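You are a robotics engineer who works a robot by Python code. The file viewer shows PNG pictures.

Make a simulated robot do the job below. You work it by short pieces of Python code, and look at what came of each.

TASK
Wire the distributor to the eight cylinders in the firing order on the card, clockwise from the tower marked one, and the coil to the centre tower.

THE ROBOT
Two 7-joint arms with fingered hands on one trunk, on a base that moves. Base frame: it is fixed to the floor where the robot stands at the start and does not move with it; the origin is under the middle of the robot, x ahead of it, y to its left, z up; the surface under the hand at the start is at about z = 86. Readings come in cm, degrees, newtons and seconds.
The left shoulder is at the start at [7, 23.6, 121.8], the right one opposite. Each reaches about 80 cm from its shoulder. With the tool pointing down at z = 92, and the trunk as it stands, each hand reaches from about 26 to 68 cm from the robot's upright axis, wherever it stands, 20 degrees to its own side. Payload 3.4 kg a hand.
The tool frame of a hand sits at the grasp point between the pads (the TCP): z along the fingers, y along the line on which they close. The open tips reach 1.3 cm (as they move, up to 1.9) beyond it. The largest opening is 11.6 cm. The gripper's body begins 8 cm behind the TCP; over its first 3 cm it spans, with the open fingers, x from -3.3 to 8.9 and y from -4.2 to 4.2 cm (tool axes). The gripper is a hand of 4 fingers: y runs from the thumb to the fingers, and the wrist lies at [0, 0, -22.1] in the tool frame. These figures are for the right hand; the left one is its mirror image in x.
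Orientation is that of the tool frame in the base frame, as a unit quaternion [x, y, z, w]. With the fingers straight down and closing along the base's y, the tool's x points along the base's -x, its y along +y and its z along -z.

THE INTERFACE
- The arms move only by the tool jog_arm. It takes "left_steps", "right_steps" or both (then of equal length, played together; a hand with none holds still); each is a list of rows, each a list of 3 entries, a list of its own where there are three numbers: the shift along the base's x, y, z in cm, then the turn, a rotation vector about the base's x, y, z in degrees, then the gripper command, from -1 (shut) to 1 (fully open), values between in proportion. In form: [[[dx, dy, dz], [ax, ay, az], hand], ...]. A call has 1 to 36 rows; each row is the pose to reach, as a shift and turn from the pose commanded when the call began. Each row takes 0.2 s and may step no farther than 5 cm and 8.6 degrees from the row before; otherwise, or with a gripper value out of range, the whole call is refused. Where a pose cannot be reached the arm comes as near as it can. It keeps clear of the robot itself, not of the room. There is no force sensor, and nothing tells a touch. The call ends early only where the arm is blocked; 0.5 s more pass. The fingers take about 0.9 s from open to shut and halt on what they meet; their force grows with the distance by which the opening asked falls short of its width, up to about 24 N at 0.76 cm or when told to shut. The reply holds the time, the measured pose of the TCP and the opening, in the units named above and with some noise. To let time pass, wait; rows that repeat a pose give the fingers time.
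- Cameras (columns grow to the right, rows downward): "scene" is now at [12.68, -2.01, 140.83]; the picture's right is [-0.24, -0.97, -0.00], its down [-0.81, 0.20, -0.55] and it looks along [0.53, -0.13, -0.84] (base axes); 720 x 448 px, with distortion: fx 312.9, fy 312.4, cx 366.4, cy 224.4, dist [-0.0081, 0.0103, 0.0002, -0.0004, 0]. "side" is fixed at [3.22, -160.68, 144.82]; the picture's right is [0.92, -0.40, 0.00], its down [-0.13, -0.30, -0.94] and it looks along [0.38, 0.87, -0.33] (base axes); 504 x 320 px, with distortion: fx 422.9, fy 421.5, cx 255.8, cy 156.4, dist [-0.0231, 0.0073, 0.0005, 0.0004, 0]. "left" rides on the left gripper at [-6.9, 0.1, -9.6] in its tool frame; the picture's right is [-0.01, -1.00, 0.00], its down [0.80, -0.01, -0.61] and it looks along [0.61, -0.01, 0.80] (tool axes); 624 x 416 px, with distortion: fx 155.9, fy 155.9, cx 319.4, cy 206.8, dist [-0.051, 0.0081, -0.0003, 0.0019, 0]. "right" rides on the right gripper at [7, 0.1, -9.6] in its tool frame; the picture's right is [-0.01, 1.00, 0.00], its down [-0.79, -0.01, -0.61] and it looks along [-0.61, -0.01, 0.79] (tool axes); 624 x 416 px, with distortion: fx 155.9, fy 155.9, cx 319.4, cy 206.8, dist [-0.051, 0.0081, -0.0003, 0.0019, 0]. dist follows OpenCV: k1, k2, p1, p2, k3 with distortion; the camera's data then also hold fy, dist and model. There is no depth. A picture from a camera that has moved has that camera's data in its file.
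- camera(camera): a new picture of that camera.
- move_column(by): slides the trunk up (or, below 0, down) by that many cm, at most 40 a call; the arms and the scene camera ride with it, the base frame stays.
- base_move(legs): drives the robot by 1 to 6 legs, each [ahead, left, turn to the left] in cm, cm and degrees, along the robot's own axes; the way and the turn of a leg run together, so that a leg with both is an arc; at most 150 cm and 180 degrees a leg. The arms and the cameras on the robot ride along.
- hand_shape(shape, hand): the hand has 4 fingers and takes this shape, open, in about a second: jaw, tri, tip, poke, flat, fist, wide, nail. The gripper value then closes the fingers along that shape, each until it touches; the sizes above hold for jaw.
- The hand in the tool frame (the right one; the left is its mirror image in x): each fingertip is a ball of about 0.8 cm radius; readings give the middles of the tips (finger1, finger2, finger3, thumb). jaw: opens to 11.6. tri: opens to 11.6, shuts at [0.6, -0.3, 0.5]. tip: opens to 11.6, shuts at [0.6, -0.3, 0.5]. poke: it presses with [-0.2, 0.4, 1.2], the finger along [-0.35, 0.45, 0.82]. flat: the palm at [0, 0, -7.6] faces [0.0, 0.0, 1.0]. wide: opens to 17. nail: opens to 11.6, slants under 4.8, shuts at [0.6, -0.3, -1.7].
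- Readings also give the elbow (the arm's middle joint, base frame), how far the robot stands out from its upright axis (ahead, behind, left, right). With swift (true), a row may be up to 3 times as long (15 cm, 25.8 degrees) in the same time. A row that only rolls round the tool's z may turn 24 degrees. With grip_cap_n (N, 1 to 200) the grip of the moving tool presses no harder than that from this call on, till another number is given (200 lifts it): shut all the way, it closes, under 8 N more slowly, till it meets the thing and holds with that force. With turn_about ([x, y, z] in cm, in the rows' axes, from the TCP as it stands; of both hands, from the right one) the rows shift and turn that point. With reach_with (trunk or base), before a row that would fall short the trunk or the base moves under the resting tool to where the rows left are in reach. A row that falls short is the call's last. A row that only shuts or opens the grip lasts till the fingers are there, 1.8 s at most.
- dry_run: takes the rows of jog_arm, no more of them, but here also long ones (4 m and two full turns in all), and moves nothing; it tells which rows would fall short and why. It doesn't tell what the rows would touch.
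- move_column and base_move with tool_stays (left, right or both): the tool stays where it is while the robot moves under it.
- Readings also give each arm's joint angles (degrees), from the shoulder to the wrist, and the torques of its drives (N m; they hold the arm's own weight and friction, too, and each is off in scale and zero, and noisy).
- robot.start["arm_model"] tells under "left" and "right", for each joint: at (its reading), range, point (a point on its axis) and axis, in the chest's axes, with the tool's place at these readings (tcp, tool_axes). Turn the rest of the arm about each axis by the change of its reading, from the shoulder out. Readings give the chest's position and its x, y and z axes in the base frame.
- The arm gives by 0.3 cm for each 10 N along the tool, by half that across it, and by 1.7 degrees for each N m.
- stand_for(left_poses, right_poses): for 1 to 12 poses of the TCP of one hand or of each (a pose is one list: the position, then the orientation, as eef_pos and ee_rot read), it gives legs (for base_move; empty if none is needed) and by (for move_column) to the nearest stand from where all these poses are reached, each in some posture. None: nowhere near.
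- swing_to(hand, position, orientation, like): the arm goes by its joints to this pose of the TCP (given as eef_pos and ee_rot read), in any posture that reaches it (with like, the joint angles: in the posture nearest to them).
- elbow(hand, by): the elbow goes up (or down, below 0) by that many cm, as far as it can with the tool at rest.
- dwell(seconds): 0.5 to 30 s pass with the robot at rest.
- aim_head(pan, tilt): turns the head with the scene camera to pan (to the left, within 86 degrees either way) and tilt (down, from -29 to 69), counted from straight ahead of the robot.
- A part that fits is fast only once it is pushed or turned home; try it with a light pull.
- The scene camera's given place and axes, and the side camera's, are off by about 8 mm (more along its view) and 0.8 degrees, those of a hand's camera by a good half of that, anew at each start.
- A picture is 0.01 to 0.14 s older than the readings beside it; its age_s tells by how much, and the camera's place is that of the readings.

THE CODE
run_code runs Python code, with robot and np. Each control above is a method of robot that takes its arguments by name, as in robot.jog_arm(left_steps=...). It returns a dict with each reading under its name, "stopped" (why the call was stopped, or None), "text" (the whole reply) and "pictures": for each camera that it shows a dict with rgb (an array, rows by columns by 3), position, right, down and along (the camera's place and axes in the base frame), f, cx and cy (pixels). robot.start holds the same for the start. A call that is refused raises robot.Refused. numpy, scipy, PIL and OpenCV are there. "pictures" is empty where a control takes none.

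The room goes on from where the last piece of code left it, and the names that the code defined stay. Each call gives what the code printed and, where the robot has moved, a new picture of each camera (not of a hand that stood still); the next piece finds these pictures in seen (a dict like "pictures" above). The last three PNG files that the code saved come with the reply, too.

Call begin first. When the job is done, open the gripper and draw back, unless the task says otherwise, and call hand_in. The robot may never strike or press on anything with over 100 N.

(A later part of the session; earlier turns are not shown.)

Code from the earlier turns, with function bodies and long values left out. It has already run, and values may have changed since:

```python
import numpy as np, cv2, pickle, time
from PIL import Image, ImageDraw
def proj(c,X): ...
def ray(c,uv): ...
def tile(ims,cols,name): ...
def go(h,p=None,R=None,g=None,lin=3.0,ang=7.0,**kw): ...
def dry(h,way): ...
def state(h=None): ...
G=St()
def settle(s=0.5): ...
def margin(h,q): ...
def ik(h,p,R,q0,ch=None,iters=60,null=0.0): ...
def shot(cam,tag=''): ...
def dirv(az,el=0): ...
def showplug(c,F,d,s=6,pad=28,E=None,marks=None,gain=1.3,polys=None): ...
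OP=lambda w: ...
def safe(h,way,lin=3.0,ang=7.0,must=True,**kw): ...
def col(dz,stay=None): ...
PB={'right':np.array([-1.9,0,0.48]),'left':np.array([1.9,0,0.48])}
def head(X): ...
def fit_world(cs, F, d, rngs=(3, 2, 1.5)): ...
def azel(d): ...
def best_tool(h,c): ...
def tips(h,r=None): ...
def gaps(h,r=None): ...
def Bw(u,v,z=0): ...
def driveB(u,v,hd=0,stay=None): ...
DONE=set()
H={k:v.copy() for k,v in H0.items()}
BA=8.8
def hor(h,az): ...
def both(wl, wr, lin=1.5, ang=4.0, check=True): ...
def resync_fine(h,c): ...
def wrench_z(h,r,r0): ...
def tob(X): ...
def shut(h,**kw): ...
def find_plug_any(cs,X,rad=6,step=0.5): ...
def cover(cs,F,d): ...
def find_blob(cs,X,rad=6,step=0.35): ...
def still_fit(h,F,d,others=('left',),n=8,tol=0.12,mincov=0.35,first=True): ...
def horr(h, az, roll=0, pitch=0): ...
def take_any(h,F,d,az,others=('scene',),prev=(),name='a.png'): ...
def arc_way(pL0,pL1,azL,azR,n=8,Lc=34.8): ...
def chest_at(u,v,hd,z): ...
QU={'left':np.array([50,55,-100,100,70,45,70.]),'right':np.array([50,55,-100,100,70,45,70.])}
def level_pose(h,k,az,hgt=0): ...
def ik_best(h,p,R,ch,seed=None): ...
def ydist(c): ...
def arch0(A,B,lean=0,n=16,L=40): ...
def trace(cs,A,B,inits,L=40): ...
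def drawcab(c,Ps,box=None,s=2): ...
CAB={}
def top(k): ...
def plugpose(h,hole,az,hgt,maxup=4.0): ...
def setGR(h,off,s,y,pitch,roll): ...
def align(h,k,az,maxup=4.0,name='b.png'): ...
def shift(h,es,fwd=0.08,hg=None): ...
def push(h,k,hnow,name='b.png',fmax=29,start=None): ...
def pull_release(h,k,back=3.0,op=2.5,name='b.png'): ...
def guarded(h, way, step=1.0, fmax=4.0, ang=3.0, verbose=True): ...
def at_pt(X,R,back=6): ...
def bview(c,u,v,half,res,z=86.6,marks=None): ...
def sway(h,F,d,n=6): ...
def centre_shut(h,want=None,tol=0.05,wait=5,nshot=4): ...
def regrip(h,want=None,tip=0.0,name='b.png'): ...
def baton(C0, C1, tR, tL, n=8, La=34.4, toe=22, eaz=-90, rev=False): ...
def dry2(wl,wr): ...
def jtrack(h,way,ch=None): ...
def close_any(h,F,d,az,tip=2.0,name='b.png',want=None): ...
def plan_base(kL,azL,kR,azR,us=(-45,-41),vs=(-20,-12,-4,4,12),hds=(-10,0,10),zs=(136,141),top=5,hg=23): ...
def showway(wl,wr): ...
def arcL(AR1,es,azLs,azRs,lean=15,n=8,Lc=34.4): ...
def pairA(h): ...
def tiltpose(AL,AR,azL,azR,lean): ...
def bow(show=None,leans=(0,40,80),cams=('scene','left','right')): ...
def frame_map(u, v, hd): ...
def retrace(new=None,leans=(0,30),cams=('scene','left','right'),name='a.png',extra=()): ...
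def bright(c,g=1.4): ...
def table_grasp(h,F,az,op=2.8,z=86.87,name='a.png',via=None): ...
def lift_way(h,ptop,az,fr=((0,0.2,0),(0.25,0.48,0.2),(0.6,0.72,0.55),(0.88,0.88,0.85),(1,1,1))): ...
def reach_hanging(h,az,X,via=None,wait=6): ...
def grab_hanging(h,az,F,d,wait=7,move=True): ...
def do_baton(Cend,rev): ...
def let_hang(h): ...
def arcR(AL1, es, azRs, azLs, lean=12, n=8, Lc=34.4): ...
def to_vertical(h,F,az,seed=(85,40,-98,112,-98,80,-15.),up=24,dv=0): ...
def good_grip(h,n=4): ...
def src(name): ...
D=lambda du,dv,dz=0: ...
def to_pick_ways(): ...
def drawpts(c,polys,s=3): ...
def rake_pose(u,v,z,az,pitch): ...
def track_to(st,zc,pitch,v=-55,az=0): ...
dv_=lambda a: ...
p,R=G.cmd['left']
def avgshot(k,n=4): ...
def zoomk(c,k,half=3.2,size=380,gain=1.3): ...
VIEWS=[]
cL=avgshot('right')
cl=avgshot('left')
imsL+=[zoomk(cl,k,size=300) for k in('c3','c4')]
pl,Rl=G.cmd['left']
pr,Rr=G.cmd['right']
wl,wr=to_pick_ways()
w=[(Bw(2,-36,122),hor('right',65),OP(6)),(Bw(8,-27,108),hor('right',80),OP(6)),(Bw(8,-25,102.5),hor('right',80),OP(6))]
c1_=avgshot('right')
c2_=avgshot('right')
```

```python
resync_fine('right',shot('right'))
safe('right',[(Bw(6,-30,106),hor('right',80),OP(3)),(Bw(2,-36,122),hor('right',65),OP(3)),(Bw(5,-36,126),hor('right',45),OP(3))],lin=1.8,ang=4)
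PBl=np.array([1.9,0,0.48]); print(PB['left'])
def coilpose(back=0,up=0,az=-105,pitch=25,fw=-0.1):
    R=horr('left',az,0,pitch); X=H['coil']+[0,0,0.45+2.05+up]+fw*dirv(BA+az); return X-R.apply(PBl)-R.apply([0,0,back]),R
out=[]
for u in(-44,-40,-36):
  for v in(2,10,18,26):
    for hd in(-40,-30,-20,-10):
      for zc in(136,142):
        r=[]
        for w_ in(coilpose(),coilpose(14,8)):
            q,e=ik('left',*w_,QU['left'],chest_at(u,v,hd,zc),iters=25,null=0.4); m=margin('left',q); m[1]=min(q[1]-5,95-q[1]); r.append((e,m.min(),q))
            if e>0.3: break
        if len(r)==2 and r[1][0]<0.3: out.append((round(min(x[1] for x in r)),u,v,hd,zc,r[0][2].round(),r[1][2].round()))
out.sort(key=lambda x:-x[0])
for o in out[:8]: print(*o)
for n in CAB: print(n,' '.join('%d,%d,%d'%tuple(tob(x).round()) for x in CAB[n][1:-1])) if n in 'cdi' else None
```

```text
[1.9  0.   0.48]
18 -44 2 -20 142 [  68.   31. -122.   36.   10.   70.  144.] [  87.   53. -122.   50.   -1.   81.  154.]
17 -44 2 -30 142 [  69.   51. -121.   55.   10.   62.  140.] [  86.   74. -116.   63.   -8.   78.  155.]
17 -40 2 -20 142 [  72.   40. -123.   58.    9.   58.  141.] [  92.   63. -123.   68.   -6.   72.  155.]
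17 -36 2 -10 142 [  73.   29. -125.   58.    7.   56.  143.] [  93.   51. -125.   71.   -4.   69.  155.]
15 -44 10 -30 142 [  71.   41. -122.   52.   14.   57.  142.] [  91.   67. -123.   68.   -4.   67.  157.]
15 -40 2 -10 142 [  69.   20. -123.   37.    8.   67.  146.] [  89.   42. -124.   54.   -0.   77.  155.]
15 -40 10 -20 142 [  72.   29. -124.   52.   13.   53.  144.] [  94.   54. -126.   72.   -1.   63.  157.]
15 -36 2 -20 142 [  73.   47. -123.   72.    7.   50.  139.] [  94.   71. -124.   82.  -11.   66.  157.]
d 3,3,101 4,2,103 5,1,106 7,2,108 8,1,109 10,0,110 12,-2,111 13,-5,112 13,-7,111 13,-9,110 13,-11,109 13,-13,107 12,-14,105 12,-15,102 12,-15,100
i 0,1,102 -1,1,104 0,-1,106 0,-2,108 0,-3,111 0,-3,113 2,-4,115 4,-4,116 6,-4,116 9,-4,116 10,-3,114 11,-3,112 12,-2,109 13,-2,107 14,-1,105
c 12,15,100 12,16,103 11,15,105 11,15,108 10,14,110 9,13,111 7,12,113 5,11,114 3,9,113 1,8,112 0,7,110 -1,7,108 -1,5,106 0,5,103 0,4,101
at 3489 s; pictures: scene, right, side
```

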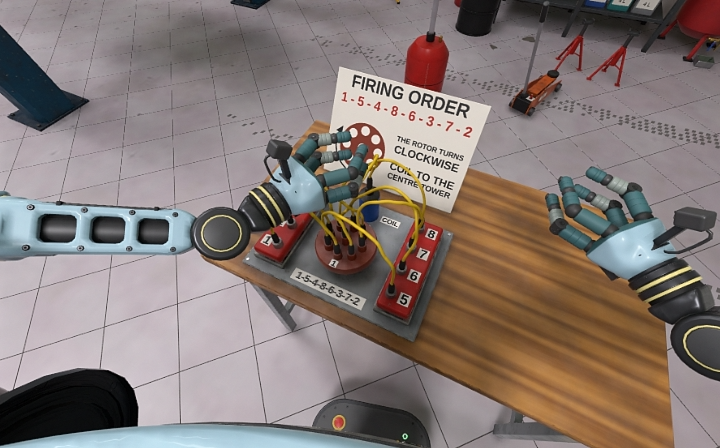

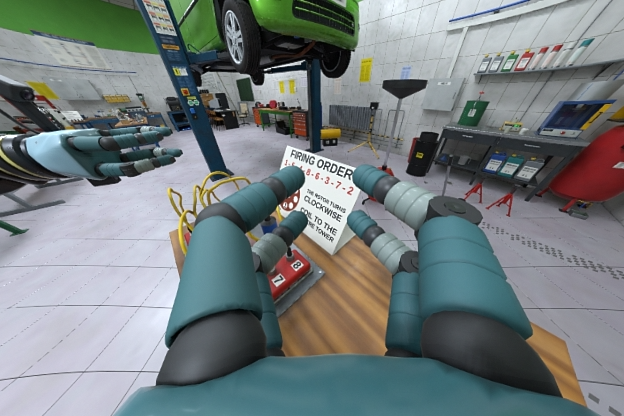

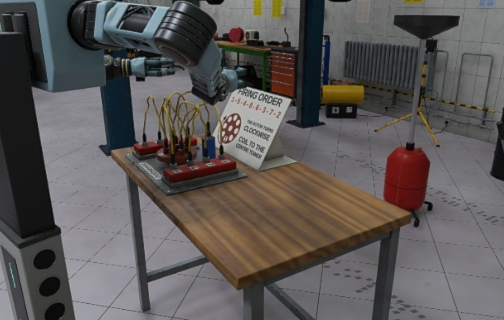

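```python
stand=(-43,4,-27)
driveB(-46,-8,0); driveB(*stand); head(Bw(12,5,102)); resync_fine('left',shot('left'))
c=shot('side'); sc=shot('scene')
P0=np.array(c['position'])
for px in((291,99),(236,85)):
    rr=ray(c,np.array(px,float)); rr=np.ravel(rr[1] if isinstance(rr,tuple) else rr); o=tob(P0); dd=tob(P0+rr)-o
    vv=-21 if px[0]>280 else 21; print('card top',(o+dd*(vv-o[1])/dd[1]).round(1))
AZ=-108
way=[(Bw(10,14,127),horr('left',-85,0,8)),(coilpose(4,20,AZ)),(coilpose(4,10,AZ)),(coilpose(4,0.5,AZ)),(coilpose(0,0,AZ))]
print([tob(x[0]).round(1) for x in way]); print(dry('left',[(x[0],x[1],OP(2.4)) for x in way])[:200]); print(jtrack('left',way)); state()
```

```text
resync left [-0.45  0.48 -0.18]
resync right [-0.47  0.46 -0.08]
card top [ 39.3 -21.  112.6]
card top [ 39.4  21.  112.3]
[array([ 10.,  14., 127.]), array([ 14.8,   3.2, 125.1]), array([ 14.8,   3.2, 115.1]), array([ 14.8,   3.2, 105.6]), array([ 13.7,  -0.3, 103.4])]
every row is in reach
left fingertips at the last pose, as now bent (base frame): [[53.3, -5.2, 104.8], [53.6, -3.6, 101.4], [49.9, -3.0, 101.4], [49.6, -4.6, 104.7]]
[[  52.  104.  -80.  108.   11.   54.  151.    0.]
 [ 105.   67. -124.   81.  -10.   65.  170.    0.]
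 [  90.   60. -125.   72.   -1.   63.  155.    0.]
 [  72.   49. -120.   53.    5.   67.  143.    0.]
 [  68.   44. -117.   52.    5.   63.  143.    0.]]
left p [ 43.9  -13.93 126.01] dcmd [0.09 0.08 0.02] dang [ 0.09 -0.05 -0.23] open 2.16 jaw J [76.8, 70.4, -111.9, 133.3, 121.6, 36.9, 35.9] elb [27.47, 32.24, 138.21]
right p [ 32.05 -44.37 126.04] dcmd [0.14 0.11 0.12] dang [ 0.09 -0.03 -0.26] open 2.92 jaw J [76.8, 95.6, -114.4, 135.1, 94.7, 30.7, 61.5] elb [-14.45, -59.19, 140.65]
t 3494.3 base [-5.05, -8.52, -18.2] chest [-4.76, -8.4, 141.8]
at 3494 s; pictures: scene, right, left, side
```

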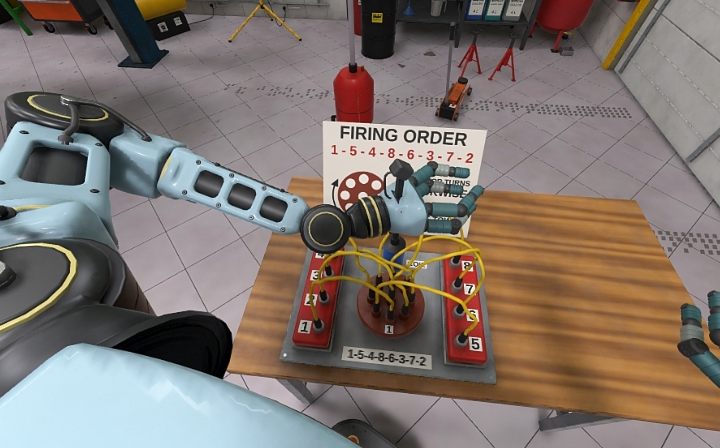

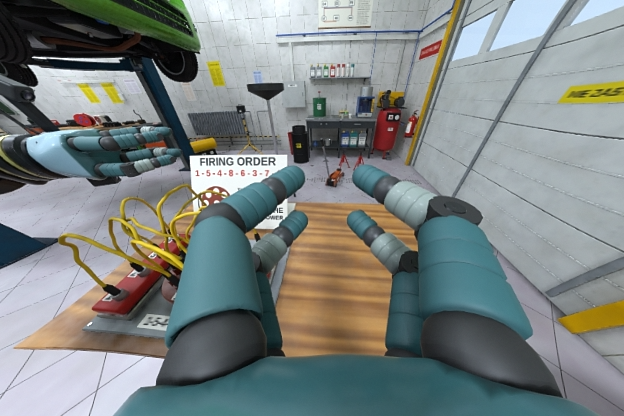

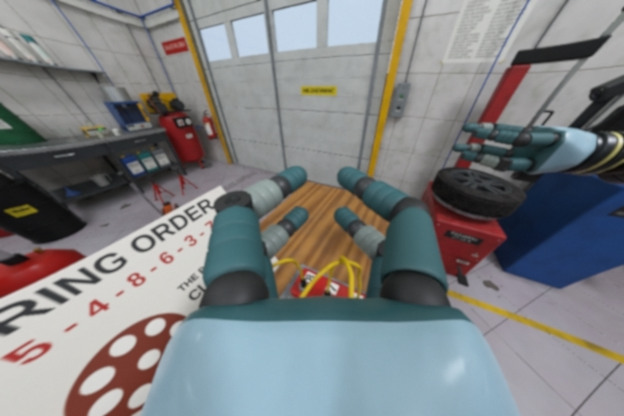

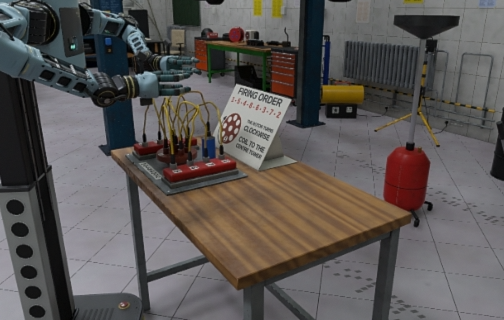

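```python
w2=[(Bw(10,8,127),horr('left',-85,0,8)),(Bw(15,3.5,124.5),horr('left',-100,0,18)),coilpose(4,12,AZ)]
safe('left',[(x[0],x[1],OP(2.4)) for x in w2],lin=1.5,ang=4); state()
w3=coilpose(4,0.5,AZ); print(guarded('left',[(w3[0],w3[1],OP(2.4))],step=1.0,fmax=5)); settle()
c=avgshot('left'); resync_fine('left',c)
F0=H['coil']+[0,0,0.45]; Ff,df,E,q=fit_world([c],F0,np.array([0,0,-1.])); print(Ff-F0,azel(df),q)
tile([showplug(c,F0,np.array([0,0,-1.]),6,36,gain=1.5),zoomk(c,'coil',size=432),zoomk(c,'T4',size=432),zoomk(c,'T5',size=432)],4,'a.png'); state()
```

```text
left p [ 52.31  -0.07 116.76] dcmd [-0.01  0.08 -0.29] dang [-0.13  0.22  0.02] open 2.34 jaw J [75.2, 65.3, -98.5, 74.4, -18.0, 64.6, 165.5] elb [29.23, 30.46, 137.94]
right p [ 32.03 -44.3  126.17] dcmd [0.12 0.18 0.25] dang [ 0.01 -0.04 -0.18] open 2.92 jaw J [76.7, 95.5, -114.6, 135.0, 94.5, 31.0, 61.6] elb [-14.79, -58.93, 141.0]
t 3499.5 base [-5.05, -8.52, -18.2] chest [-4.63, -8.45, 142.21]
guard ok [1.3, 0.6, 2.1, 2.1, 1.3, 0.3, 1.9, 1.0, 0.5, 1.2, 0.8]
True
[ 0.05  0.91 -0.01] (79.51107339588232, -73.56420202470873) ([28], 0.04)
left p [ 52.27   0.03 105.46] dcmd [ 0.03  0.01 -0.03] dang [-0.02  0.   -0.1 ] open 2.34 jaw J [60.4, 51.4, -97.1, 52.8, -12.0, 67.8, 150.2] elb [30.99, 25.27, 132.08]
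right p [ 32.02 -44.32 126.16] dcmd [0.11 0.16 0.24] dang [ 0.17 -0.03 -0.18] open 2.92 jaw J [76.7, 95.5, -114.6, 135.0, 94.5, 31.0, 61.6] elb [-14.79, -58.93, 141.0]
t 3508.4 base [-5.05, -8.52, -18.2] chest [-4.64, -8.46, 142.21]
at 3508 s; pictures: scene, left, side, a.png
```

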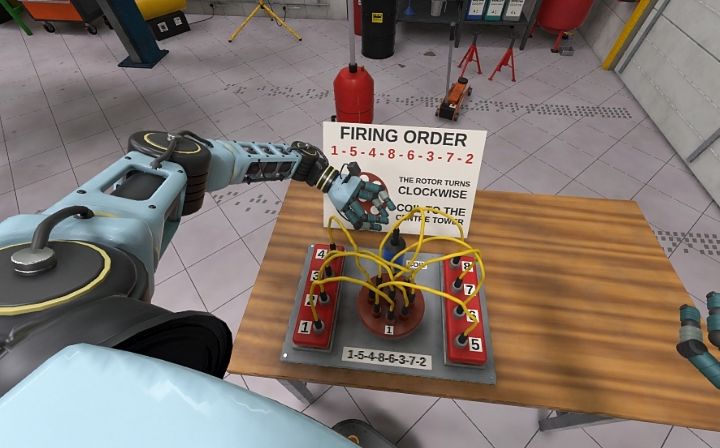

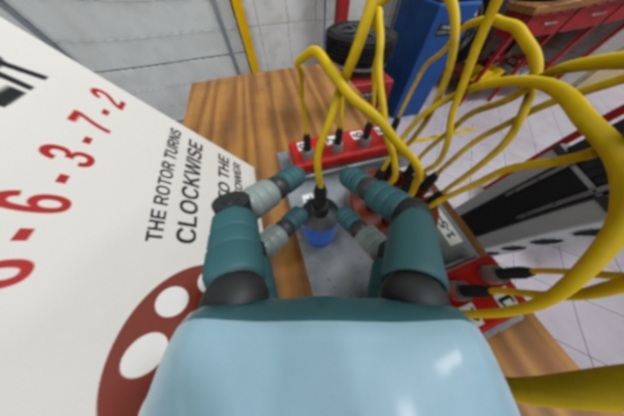

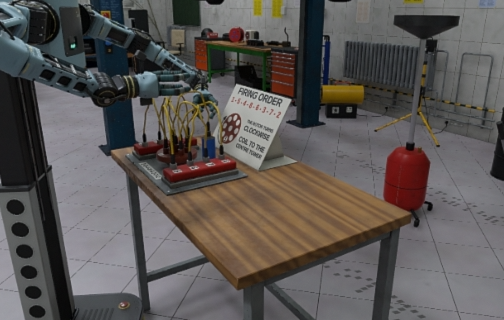

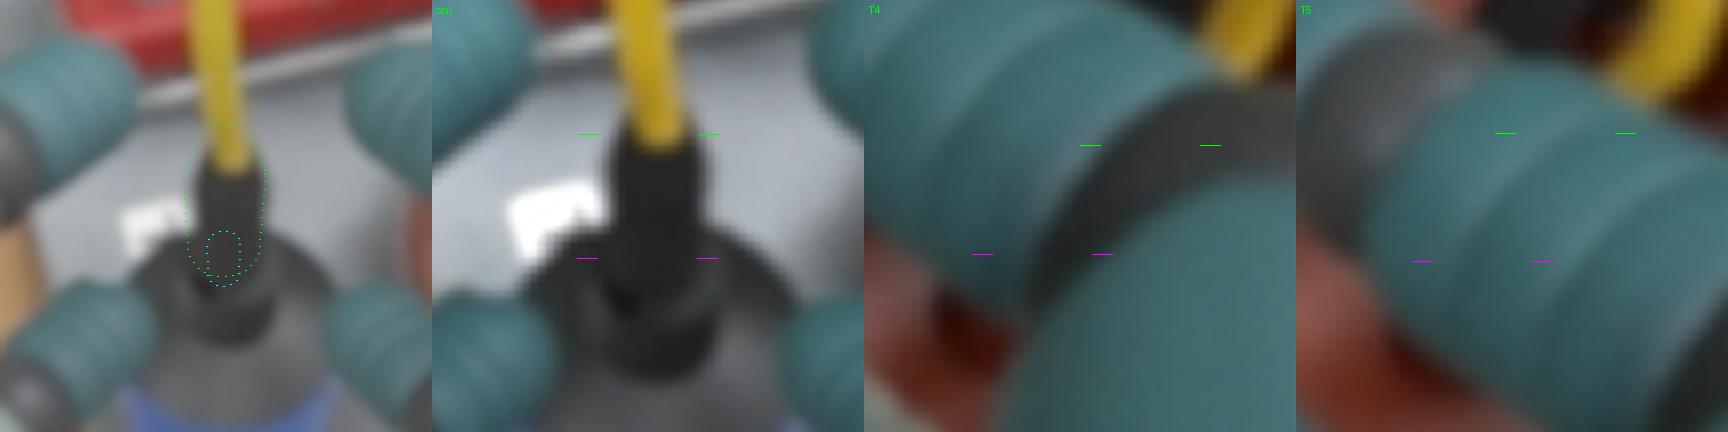

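```python
w4=coilpose(0,0,AZ,fw=-0.2); w4=(w4[0]+0.08*dirv(BA+AZ-90),w4[1])
print(guarded('left',[(w4[0],w4[1],OP(2.4))],step=0.7,fmax=5)); settle()
c=avgshot('left'); pt,Rt=best_tool('left',c); e=pt-w4[0]; print(e)
go('left',w4[0]-0.8*e,w4[1],lin=0.3); settle(); c=avgshot('left'); r0=G.last
ims=[showplug(c,F0,np.array([0,0,-1.]),6,36,gain=1.5)]
print(shut('left'),tips('left').ravel()); settle(); print('force',wrench_z('left',G.last,r0).round(1))
c=avgshot('left'); ims.append(showplug(c,F0,np.array([0,0,-1.]),6,36,gain=1.5)); ims.append(zoomk(avgshot('scene'),'coil',size=432)); ims.append(zoomk(avgshot('side'),'coil',size=432,half=5))
tile(ims,4,'a.png'); state()
```

```text
guard ok [1.3, 1.4, 0.7, 1.3, 0.9, 0.2]
True
[ 0.07 -0.12  0.02]
(2.39, 0.96) [-1.9   0.6   0.56  1.93  1.3   0.39  1.89 -1.09  0.5  -1.99 -0.36  0.5 ]
force [ 0.4 -0.8  1. ]
left p [ 51.64  -3.52 103.38] dcmd [0.02 0.   0.04] dang [ 0.09 -0.17 -0.41] open 0.0 jaw J [58.6, 46.7, -96.8, 51.8, -12.0, 64.0, 149.4] elb [31.41, 23.71, 130.79]
right p [ 31.93 -44.25 126.07] dcmd [0.02 0.23 0.15] dang [ 0.09 -0.03 -0.26] open 2.92 jaw J [76.7, 95.5, -114.6, 135.0, 94.5, 31.0, 61.6] elb [-14.79, -58.93, 141.0]
t 3517.9 base [-5.05, -8.52, -18.2] chest [-4.61, -8.32, 141.96]
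at 3518 s; pictures: scene, left, side, a.png
```

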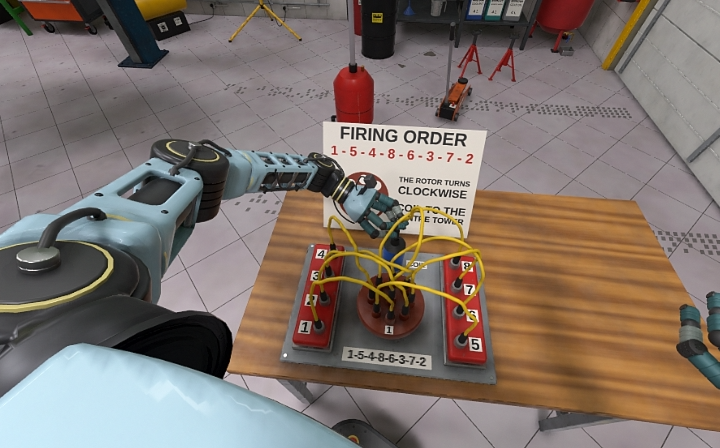

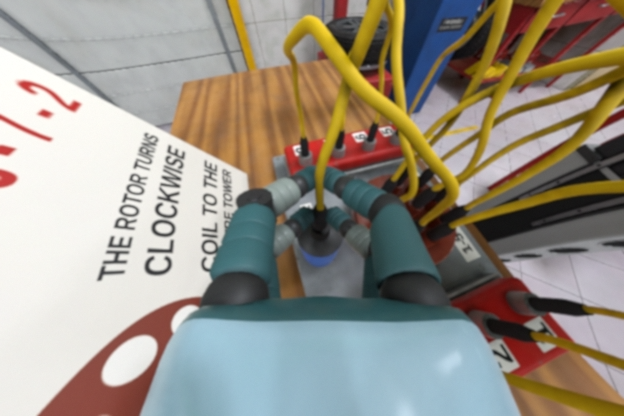

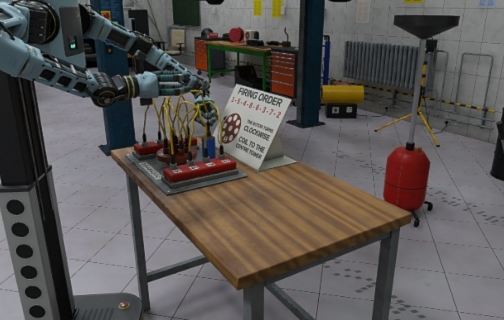

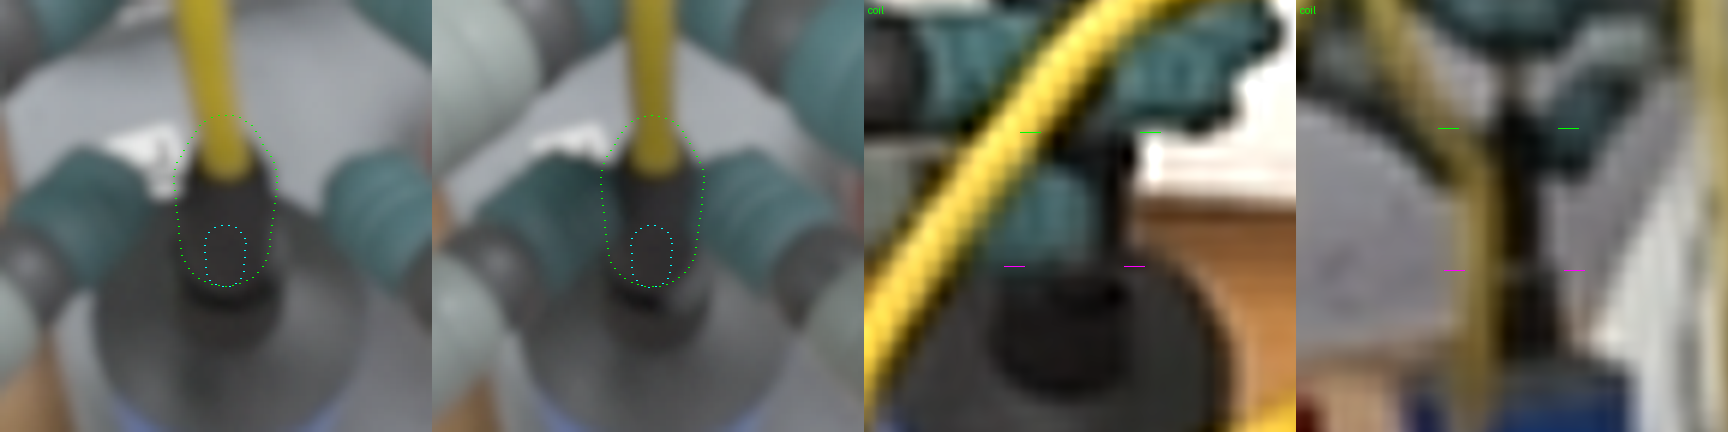

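```python
p0,R0=G.cmd['left']; r0=G.last; z0=np.mean([best_tool('left',shot('left'))[0][2] for _ in range(4)]); log=[]; fp=0; hp=0; click=0; sh=np.zeros(3); fpk=0
for x in np.arange(0.15,1.8,0.1):
    go('left',p0+sh+[0,0,-x],R0,lin=0.15); c=shot('left'); hg=best_tool('left',c)[0][2]-z0; f=wrench_z('left',G.last,r0)
    log.append('%.2f:h%.2f F%s'%(x,hg,f.round(0).astype(int).tolist()))
    sh[:2]+=np.clip(f[:2]*0.012,-0.06,0.06)*(np.abs(f[:2])>1.5)
    if click: click+=1
    elif fp>11 and f[2]<fp-1.5 and hg<hp-0.12: click=1; fpk=fp
    fp=f[2]; hp=hg
    if (click>=2 and f[2]>=fpk-3) or click>=4 or f[2]>28 or gaps('left')[0]<2.0: break
print(' | '.join(log)); print('CLICK at %.0f'%fpk if click else 'no click', gaps('left')); xs=x
c=avgshot('left'); tile([showplug(c,H['coil'],np.array([0,0,-1.]),6,36,gain=1.5),zoomk(avgshot('scene'),'coil',size=432),zoomk(avgshot('side'),'coil',size=432,half=5)],3,'a.png')
```

```text
0.15:h-0.01 F[1, 0, 4] | 0.25:h0.04 F[0, 1, 6] | 0.35:h0.02 F[0, 0, 9] | 0.45:h-0.03 F[0, 1, 11] | 0.55:h-0.09 F[-1, 1, 11] | 0.65:h-0.28 F[-1, 0, 11] | 0.75:h-0.31 F[-1, 1, 11] | 0.85:h-0.25 F[-1, 1, 13] | 0.95:h-0.25 F[-1, 0, 13] | 1.05:h-0.28 F[0, 1, 16] | 1.15:h-0.29 F[-1, 2, 19] | 1.25:h-0.42 F[-1, 2, 21] | 1.35:h-0.44 F[-1, 2, 24] | 1.45:h-0.45 F[-1, 1, 25] | 1.55:h-0.47 F[-1, 1, 27] | 1.65:h-0.48 F[-1, 1, 28]
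no click (2.39, 0.92)
at 3525 s; pictures: scene, right, left, side, a.png
```

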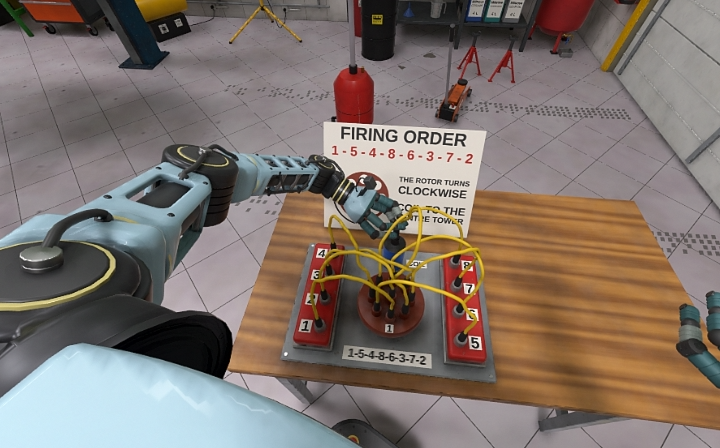

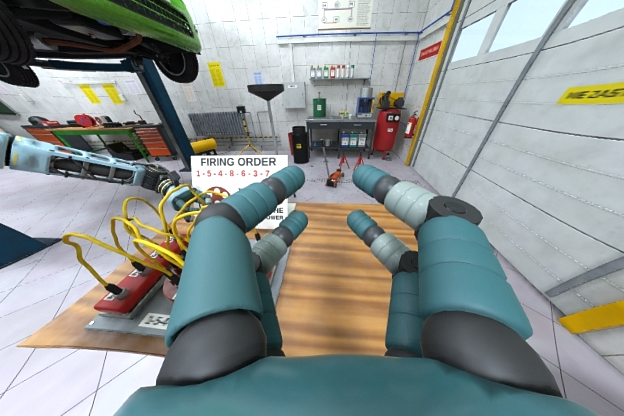

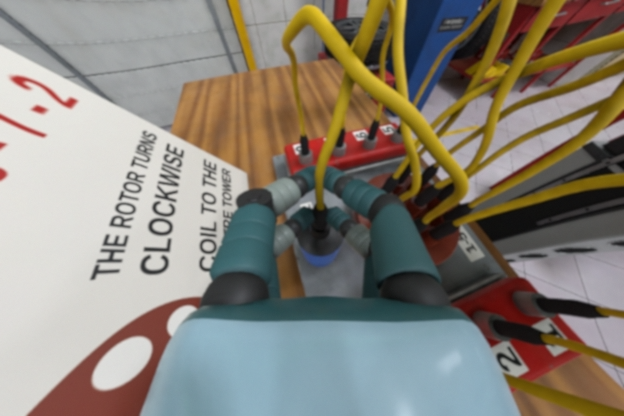

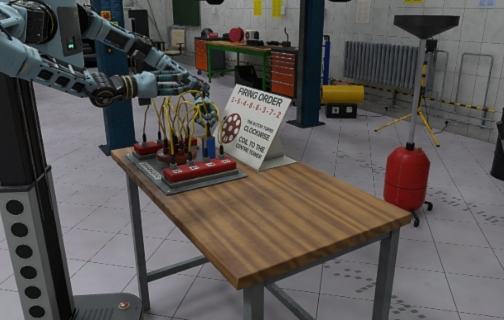

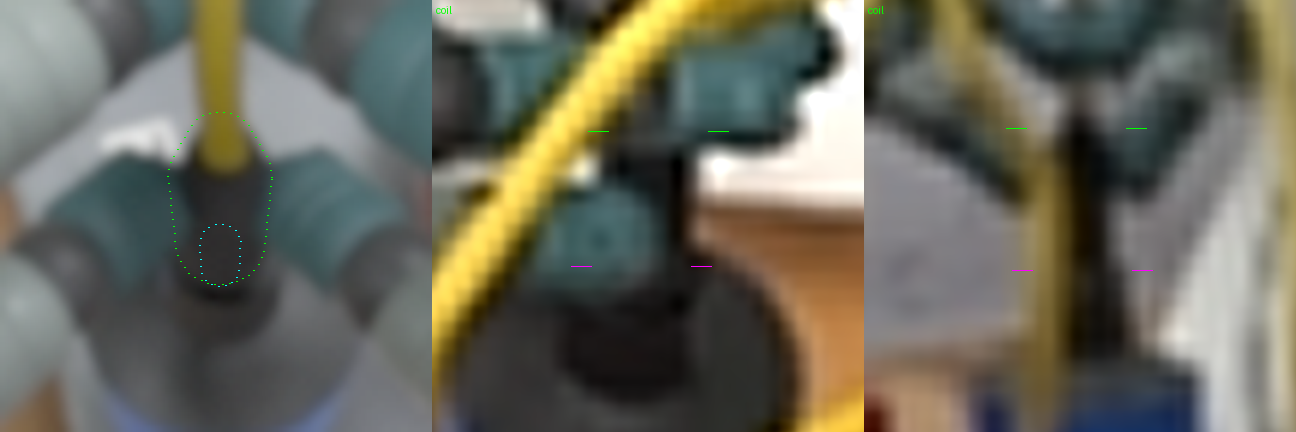

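```python
log=[]
for x in [1.3,1.0,0.8,0.65,0.5,0.4,0.3,0.2,0.1,0.0]:
    go('left',p0+sh+[0,0,-x],R0,lin=0.3); hg=np.mean([best_tool('left',shot('left'))[0][2] for _ in range(2)])-z0; f=wrench_z('left',G.last,r0)
    log.append('%.2f:h%.2f F%s ch%.2f'%(x,hg,f.round(0).astype(int).tolist(),G.last['chest position'][2]))
    if f[2]<-4: break
print(' | '.join(log)); xs=x
c=avgshot('left'); tile([showplug(c,H['coil'],np.array([0,0,-1.]),6,36,gain=1.5),zoomk(avgshot('scene'),'coil',size=432),zoomk(avgshot('side'),'coil',size=432,half=5)],3,'a.png')
```

```text
1.30:h-0.46 F[-2, 0, 23] ch142.12 | 1.00:h-0.41 F[-2, 0, 16] ch141.95 | 0.80:h-0.39 F[-2, 1, 12] ch141.96 | 0.65:h-0.41 F[-2, 0, 7] ch142.15 | 0.50:h-0.39 F[-1, 0, 5] ch142.03 | 0.40:h-0.38 F[-1, 0, 3] ch142.04 | 0.30:h-0.33 F[-3, -1, -2] ch142.03 | 0.20:h-0.31 F[-2, -1, -5] ch142.15
at 3530 s; pictures: scene, right, side, a.png
```

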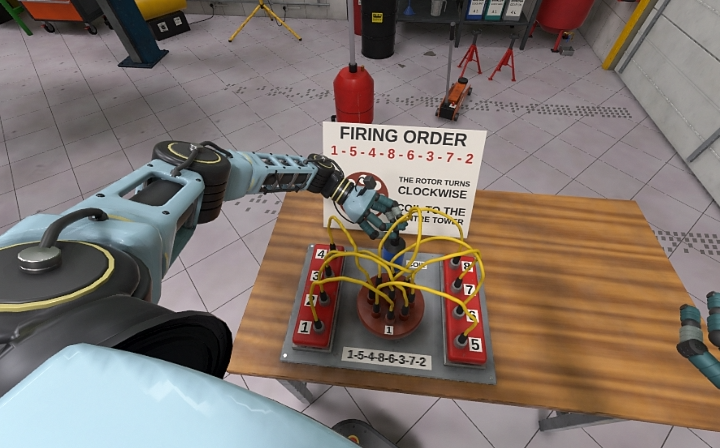

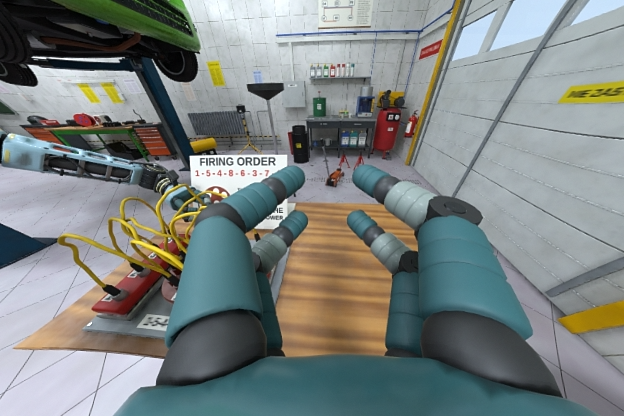

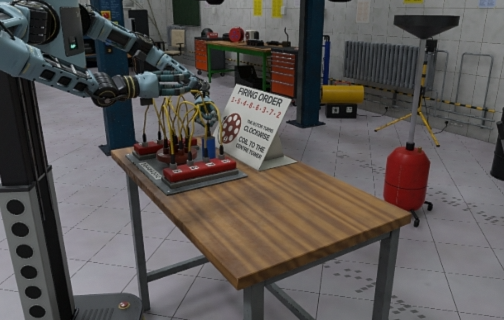

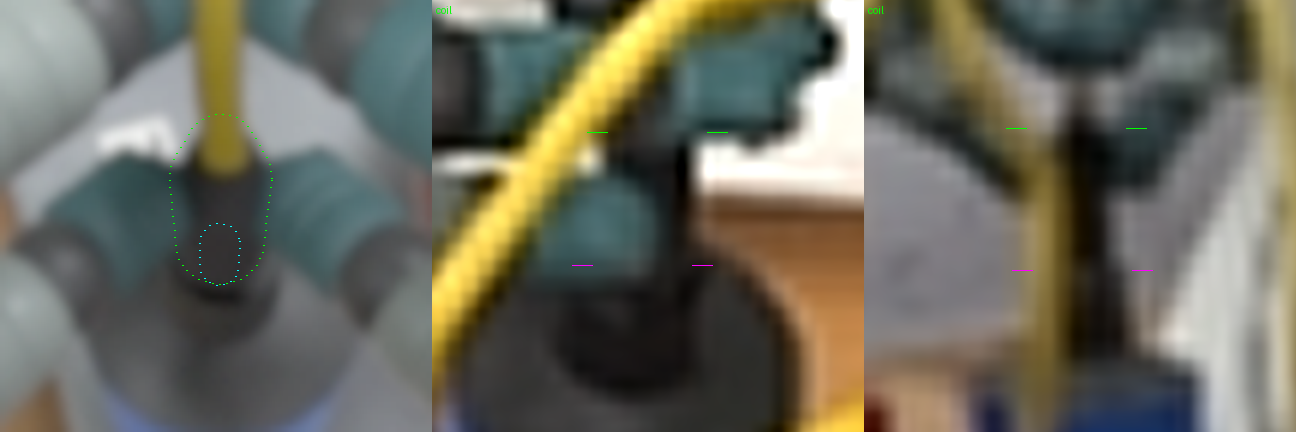

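```python
go('left',p0+sh+[0,0,-0.4],R0,lin=0.3); go('left',g=OP(2.4))
w3=coilpose(4,0.5,AZ); print(guarded('left',[(w3[0],w3[1],OP(2.4))],step=0.8,fmax=5))
w3=coilpose(4,12,AZ); print(guarded('left',[(w3[0],w3[1],OP(2.4))],step=1.2,fmax=5))
safe('left',[(Bw(15,3.5,124.5),horr('left',-100,0,18),OP(2.4)),(Bw(10,8,128),horr('left',-85,0,8),OP(2.4))],lin=1.5,ang=4)
fm=frame_map(-44,-52,0); A=fm((Bw(4,-38,128),hor('left',-38))); safe('left',[(A[0],A[1],OP(2.4))],lin=2,ang=4); state()
driveB(-48,-10,0); driveB(-46,-26,15); head(Bw(2,-5,98)); resync_fine('right',shot('right'))
w=[(Bw(2,-36,122),hor('right',65),OP(6)),(Bw(8,-27,108),hor('right',80),OP(6)),(Bw(8,-25,102.5),hor('right',80),OP(6))]
safe('right',w,lin=1.8,ang=4); settle(); c3_=avgshot('right')
safe('right',[(Bw(10,-25,103),hor('right',84),OP(8))],lin=1.2,ang=3); settle(); c4_=avgshot('right')
tile([zoomk(c1_,'coil',size=300),zoomk(c3_,'coil',size=300)]+[zoomk(c4_,k,size=300) for k in('coil','T4','T5','T6')],6,'a.png'); state()
```

```text
guard ok [1.3, 0.5, 0.3, 1.5, 0.4]
True
guard ok [0.6, 0.7, 1.8, 0.4, 0.6, 2.4, 0.7, 0.1, 0.7]
True
left p [ 44.87 -10.32 127.99] dcmd [-0.05 -0.11 -0.01] dang [ 0.04  0.07 -0.01] open 2.44 jaw J [79.0, 80.3, -110.5, 134.6, 112.9, 28.9, 46.3] elb [23.94, 35.02, 139.54]
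right p [ 32.24 -44.15 126.27] dcmd [0.33 0.33 0.35] dang [ 0.09 -0.03 -0.1 ] open 2.92 jaw J [76.7, 95.4, -114.6, 134.9, 94.5, 31.0, 61.6] elb [-14.53, -59.01, 140.6]
t 3548.3 base [-5.05, -8.52, -18.2] chest [-4.85, -8.32, 142.09]
resync right [0.29 0.2  0.31]
left p [ 35.4   -6.04 127.9 ] dcmd [-0.03  0.19 -0.1 ] dang [-0.01 -0.08 -0.42] open 2.44 jaw J [79.1, 80.6, -110.5, 135.0, 113.2, 28.7, 46.1] elb [-10.57, 13.38, 139.27]
right p [ 51.75 -28.67 103.07] dcmd [-0.13  0.08  0.07] dang [0.34 0.01 0.06] open 7.99 jaw J [54.4, 31.2, -115.7, 41.9, 39.8, 70.7, 123.0] elb [35.43, -59.74, 126.41]
t 3559.9 base [-2.84, -38.42, 23.8] chest [-2.67, -37.93, 141.95]
at 3560 s; pictures: scene, right, left, side, a.png
```

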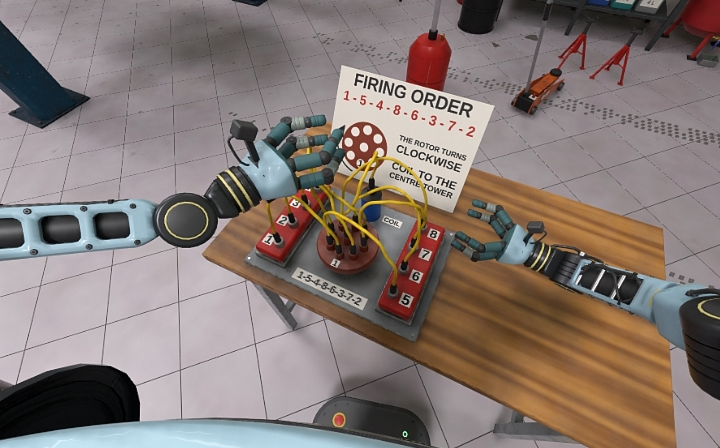

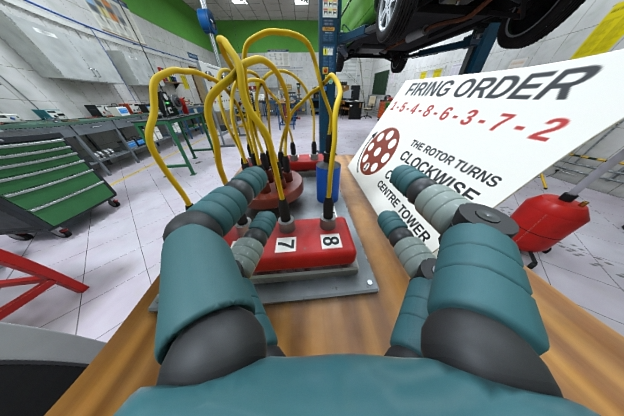

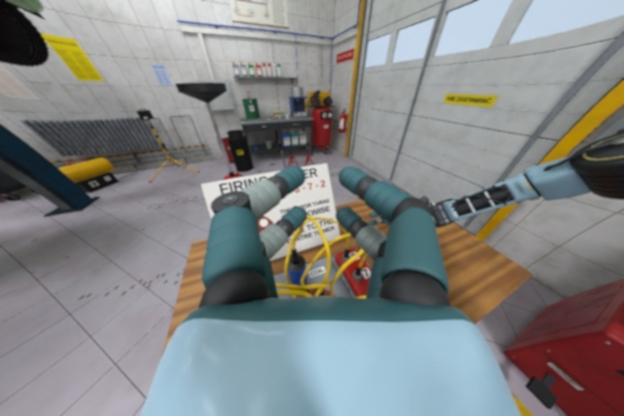

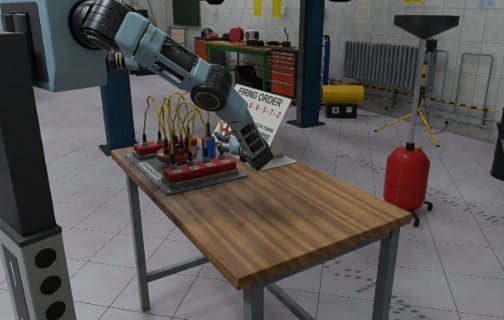

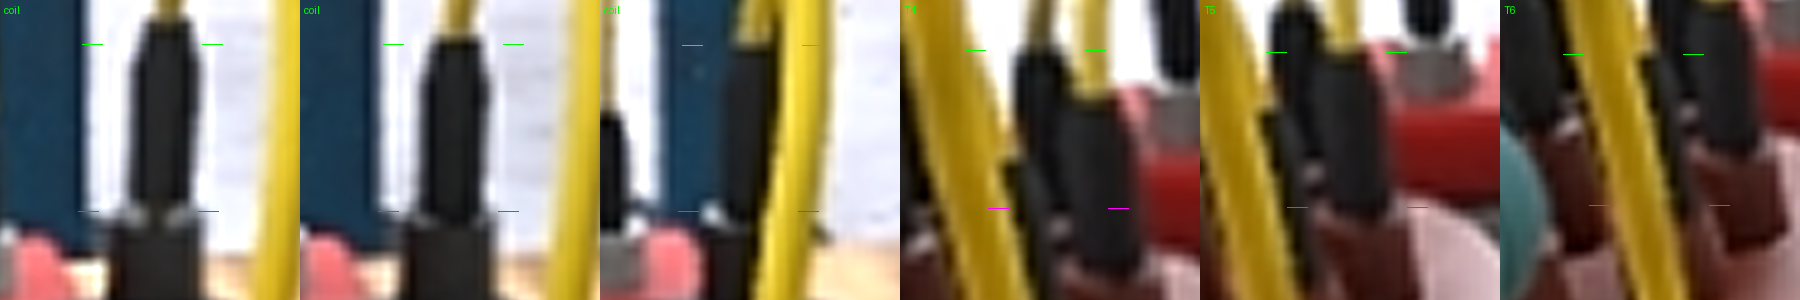

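```python
safe('right',[(Bw(2,-29,104),hor('right',75),OP(8)),(Bw(-8,-27,103),hor('right',72),OP(8))],lin=1.5,ang=3); settle(); c5_=avgshot('right')
ims=[zoomk(c5_,k,size=300) for k in('c5','c6','c7','c8','coil','T0')]
safe('right',[(Bw(-6,-33,110),hor('right',65),OP(8)),(Bw(3,-40,126),hor('right',45),1.0)],lin=2,ang=4)
go('left',g=1.0)
driveB(-62,-22,10); driveB(-70,-4,0)
pl,Rl=G.cmd['left']; safe('left',[(pl+D(0,16,0),Rl,1.0)],lin=2.5)
pr,Rr=G.cmd['right']; safe('right',[(pr+D(0,-6,0),Rr,1.0)],lin=2.5)
head(Bw(2,0,98)); robot.dwell(seconds=5); sc=avgshot('scene'); tile(ims,6,'a.png')
px=np.ravel(proj(sc,Bw(3,0,100))); Image.fromarray(sc['rgb']).crop((int(px[0]-130),int(px[1]-110),int(px[0]+130),int(px[1]+90))).resize((1300,1000),Image.BICUBIC).save('b.png')
state(); print(tob(G.cmd['left'][0]),tob(G.cmd['right'][0]),sorted(DONE))
```

```text
resync left [ 0.86 -0.62 -0.03]
resync right [ 0.76 -0.59  0.04]
resync right [-0.45  0.09 -0.15]
left p [ 13.22  15.81 128.09] dcmd [-0.45  0.25  0.12] dang [0.   0.   0.05] open 11.42 jaw J [72.2, 100.7, -101.3, 120.6, 44.9, 30.5, 118.7] elb [-32.69, 30.32, 142.23]
right p [ 17.76 -46.13 126.09] dcmd [-0.07  0.09  0.2 ] dang [-0.08 -0.03 -0.08] open 11.5 jaw J [52.0, 109.6, -94.2, 128.2, 63.7, 39.4, 96.9] elb [-20.13, -70.32, 145.88]
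t 3577.0 base [-29.99, -20.53, 8.6] chest [-29.63, -20.55, 142.03]
[-20.98  24.63 127.97] [-26.32 -37.05 125.89] ['T0', 'T1', 'T2', 'T3', 'T4', 'T5', 'T6', 'T7', 'T8', 'c1', 'c2', 'c3', 'c4', 'c5', 'c6', 'c7', 'c8', 'coil']
at 3582 s; pictures: scene, right, left, side, a.png, b.png
```

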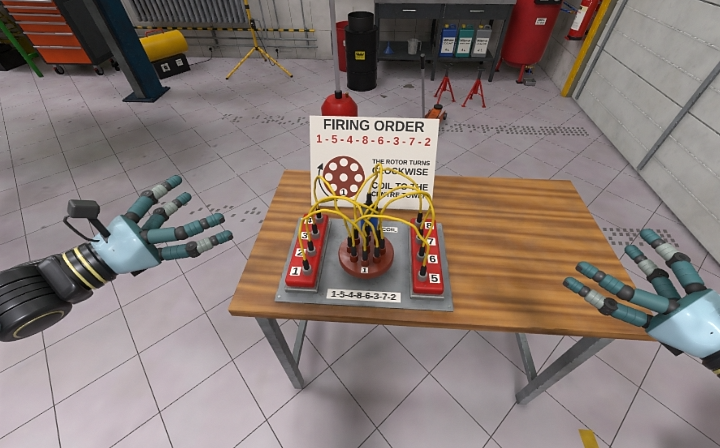

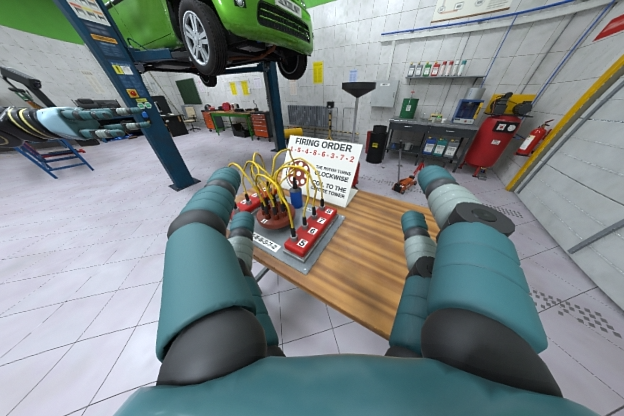

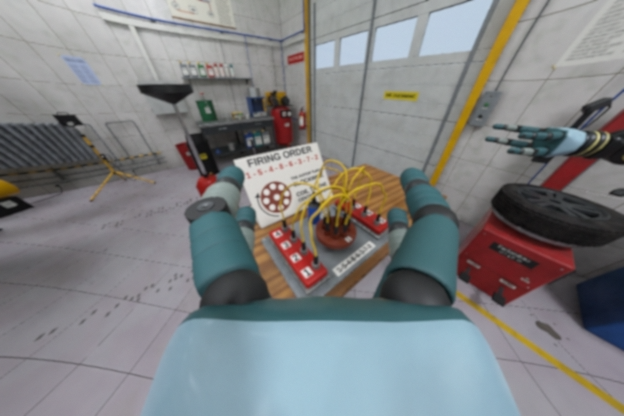

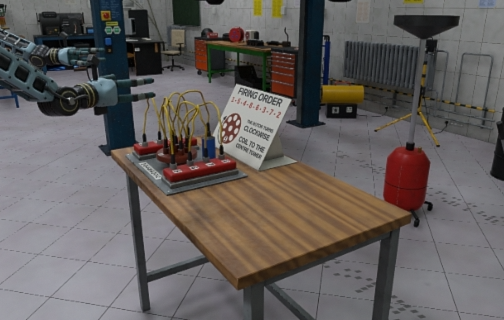

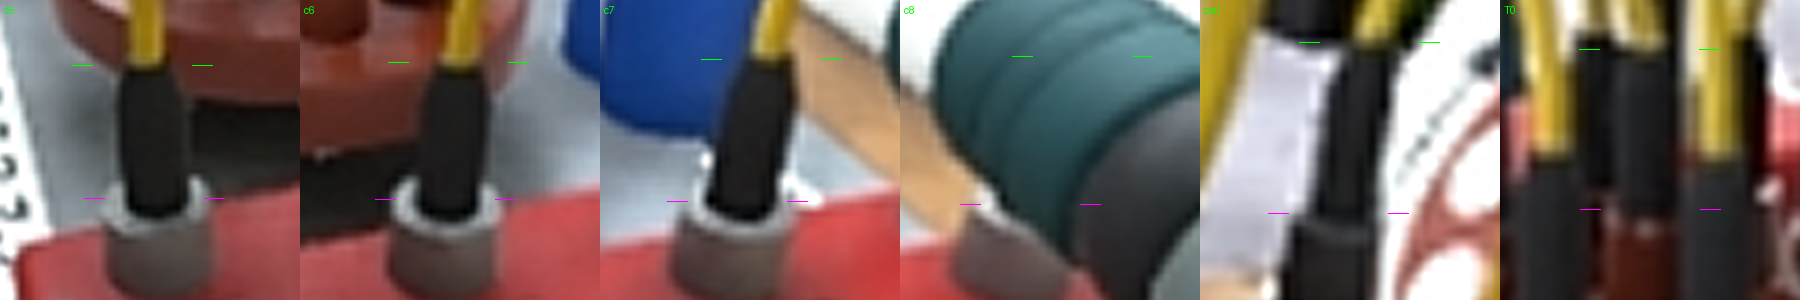

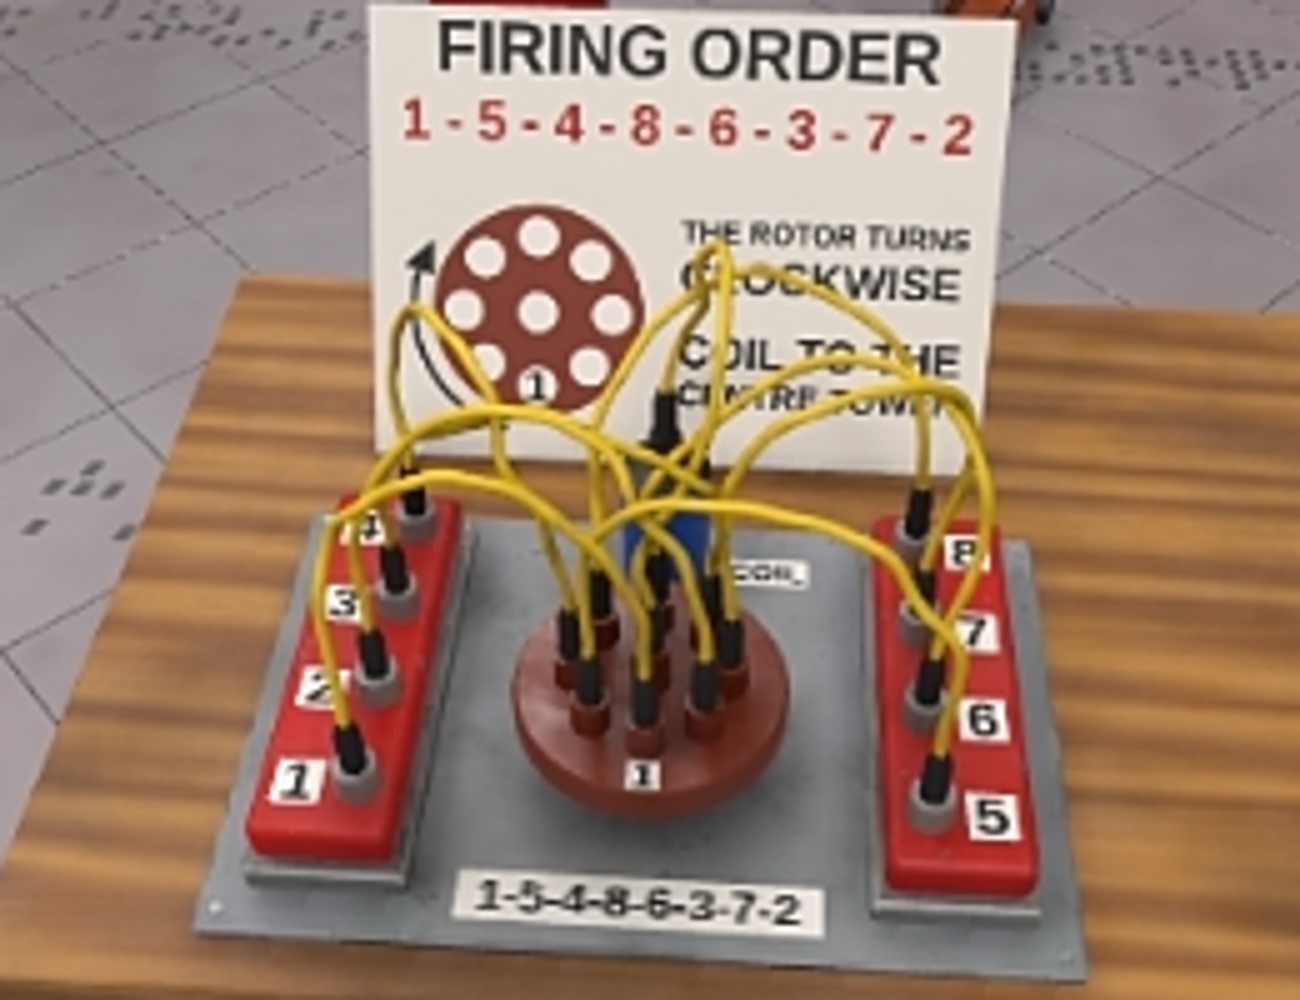

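Request:
hand_in()

```text
Handed in.
```

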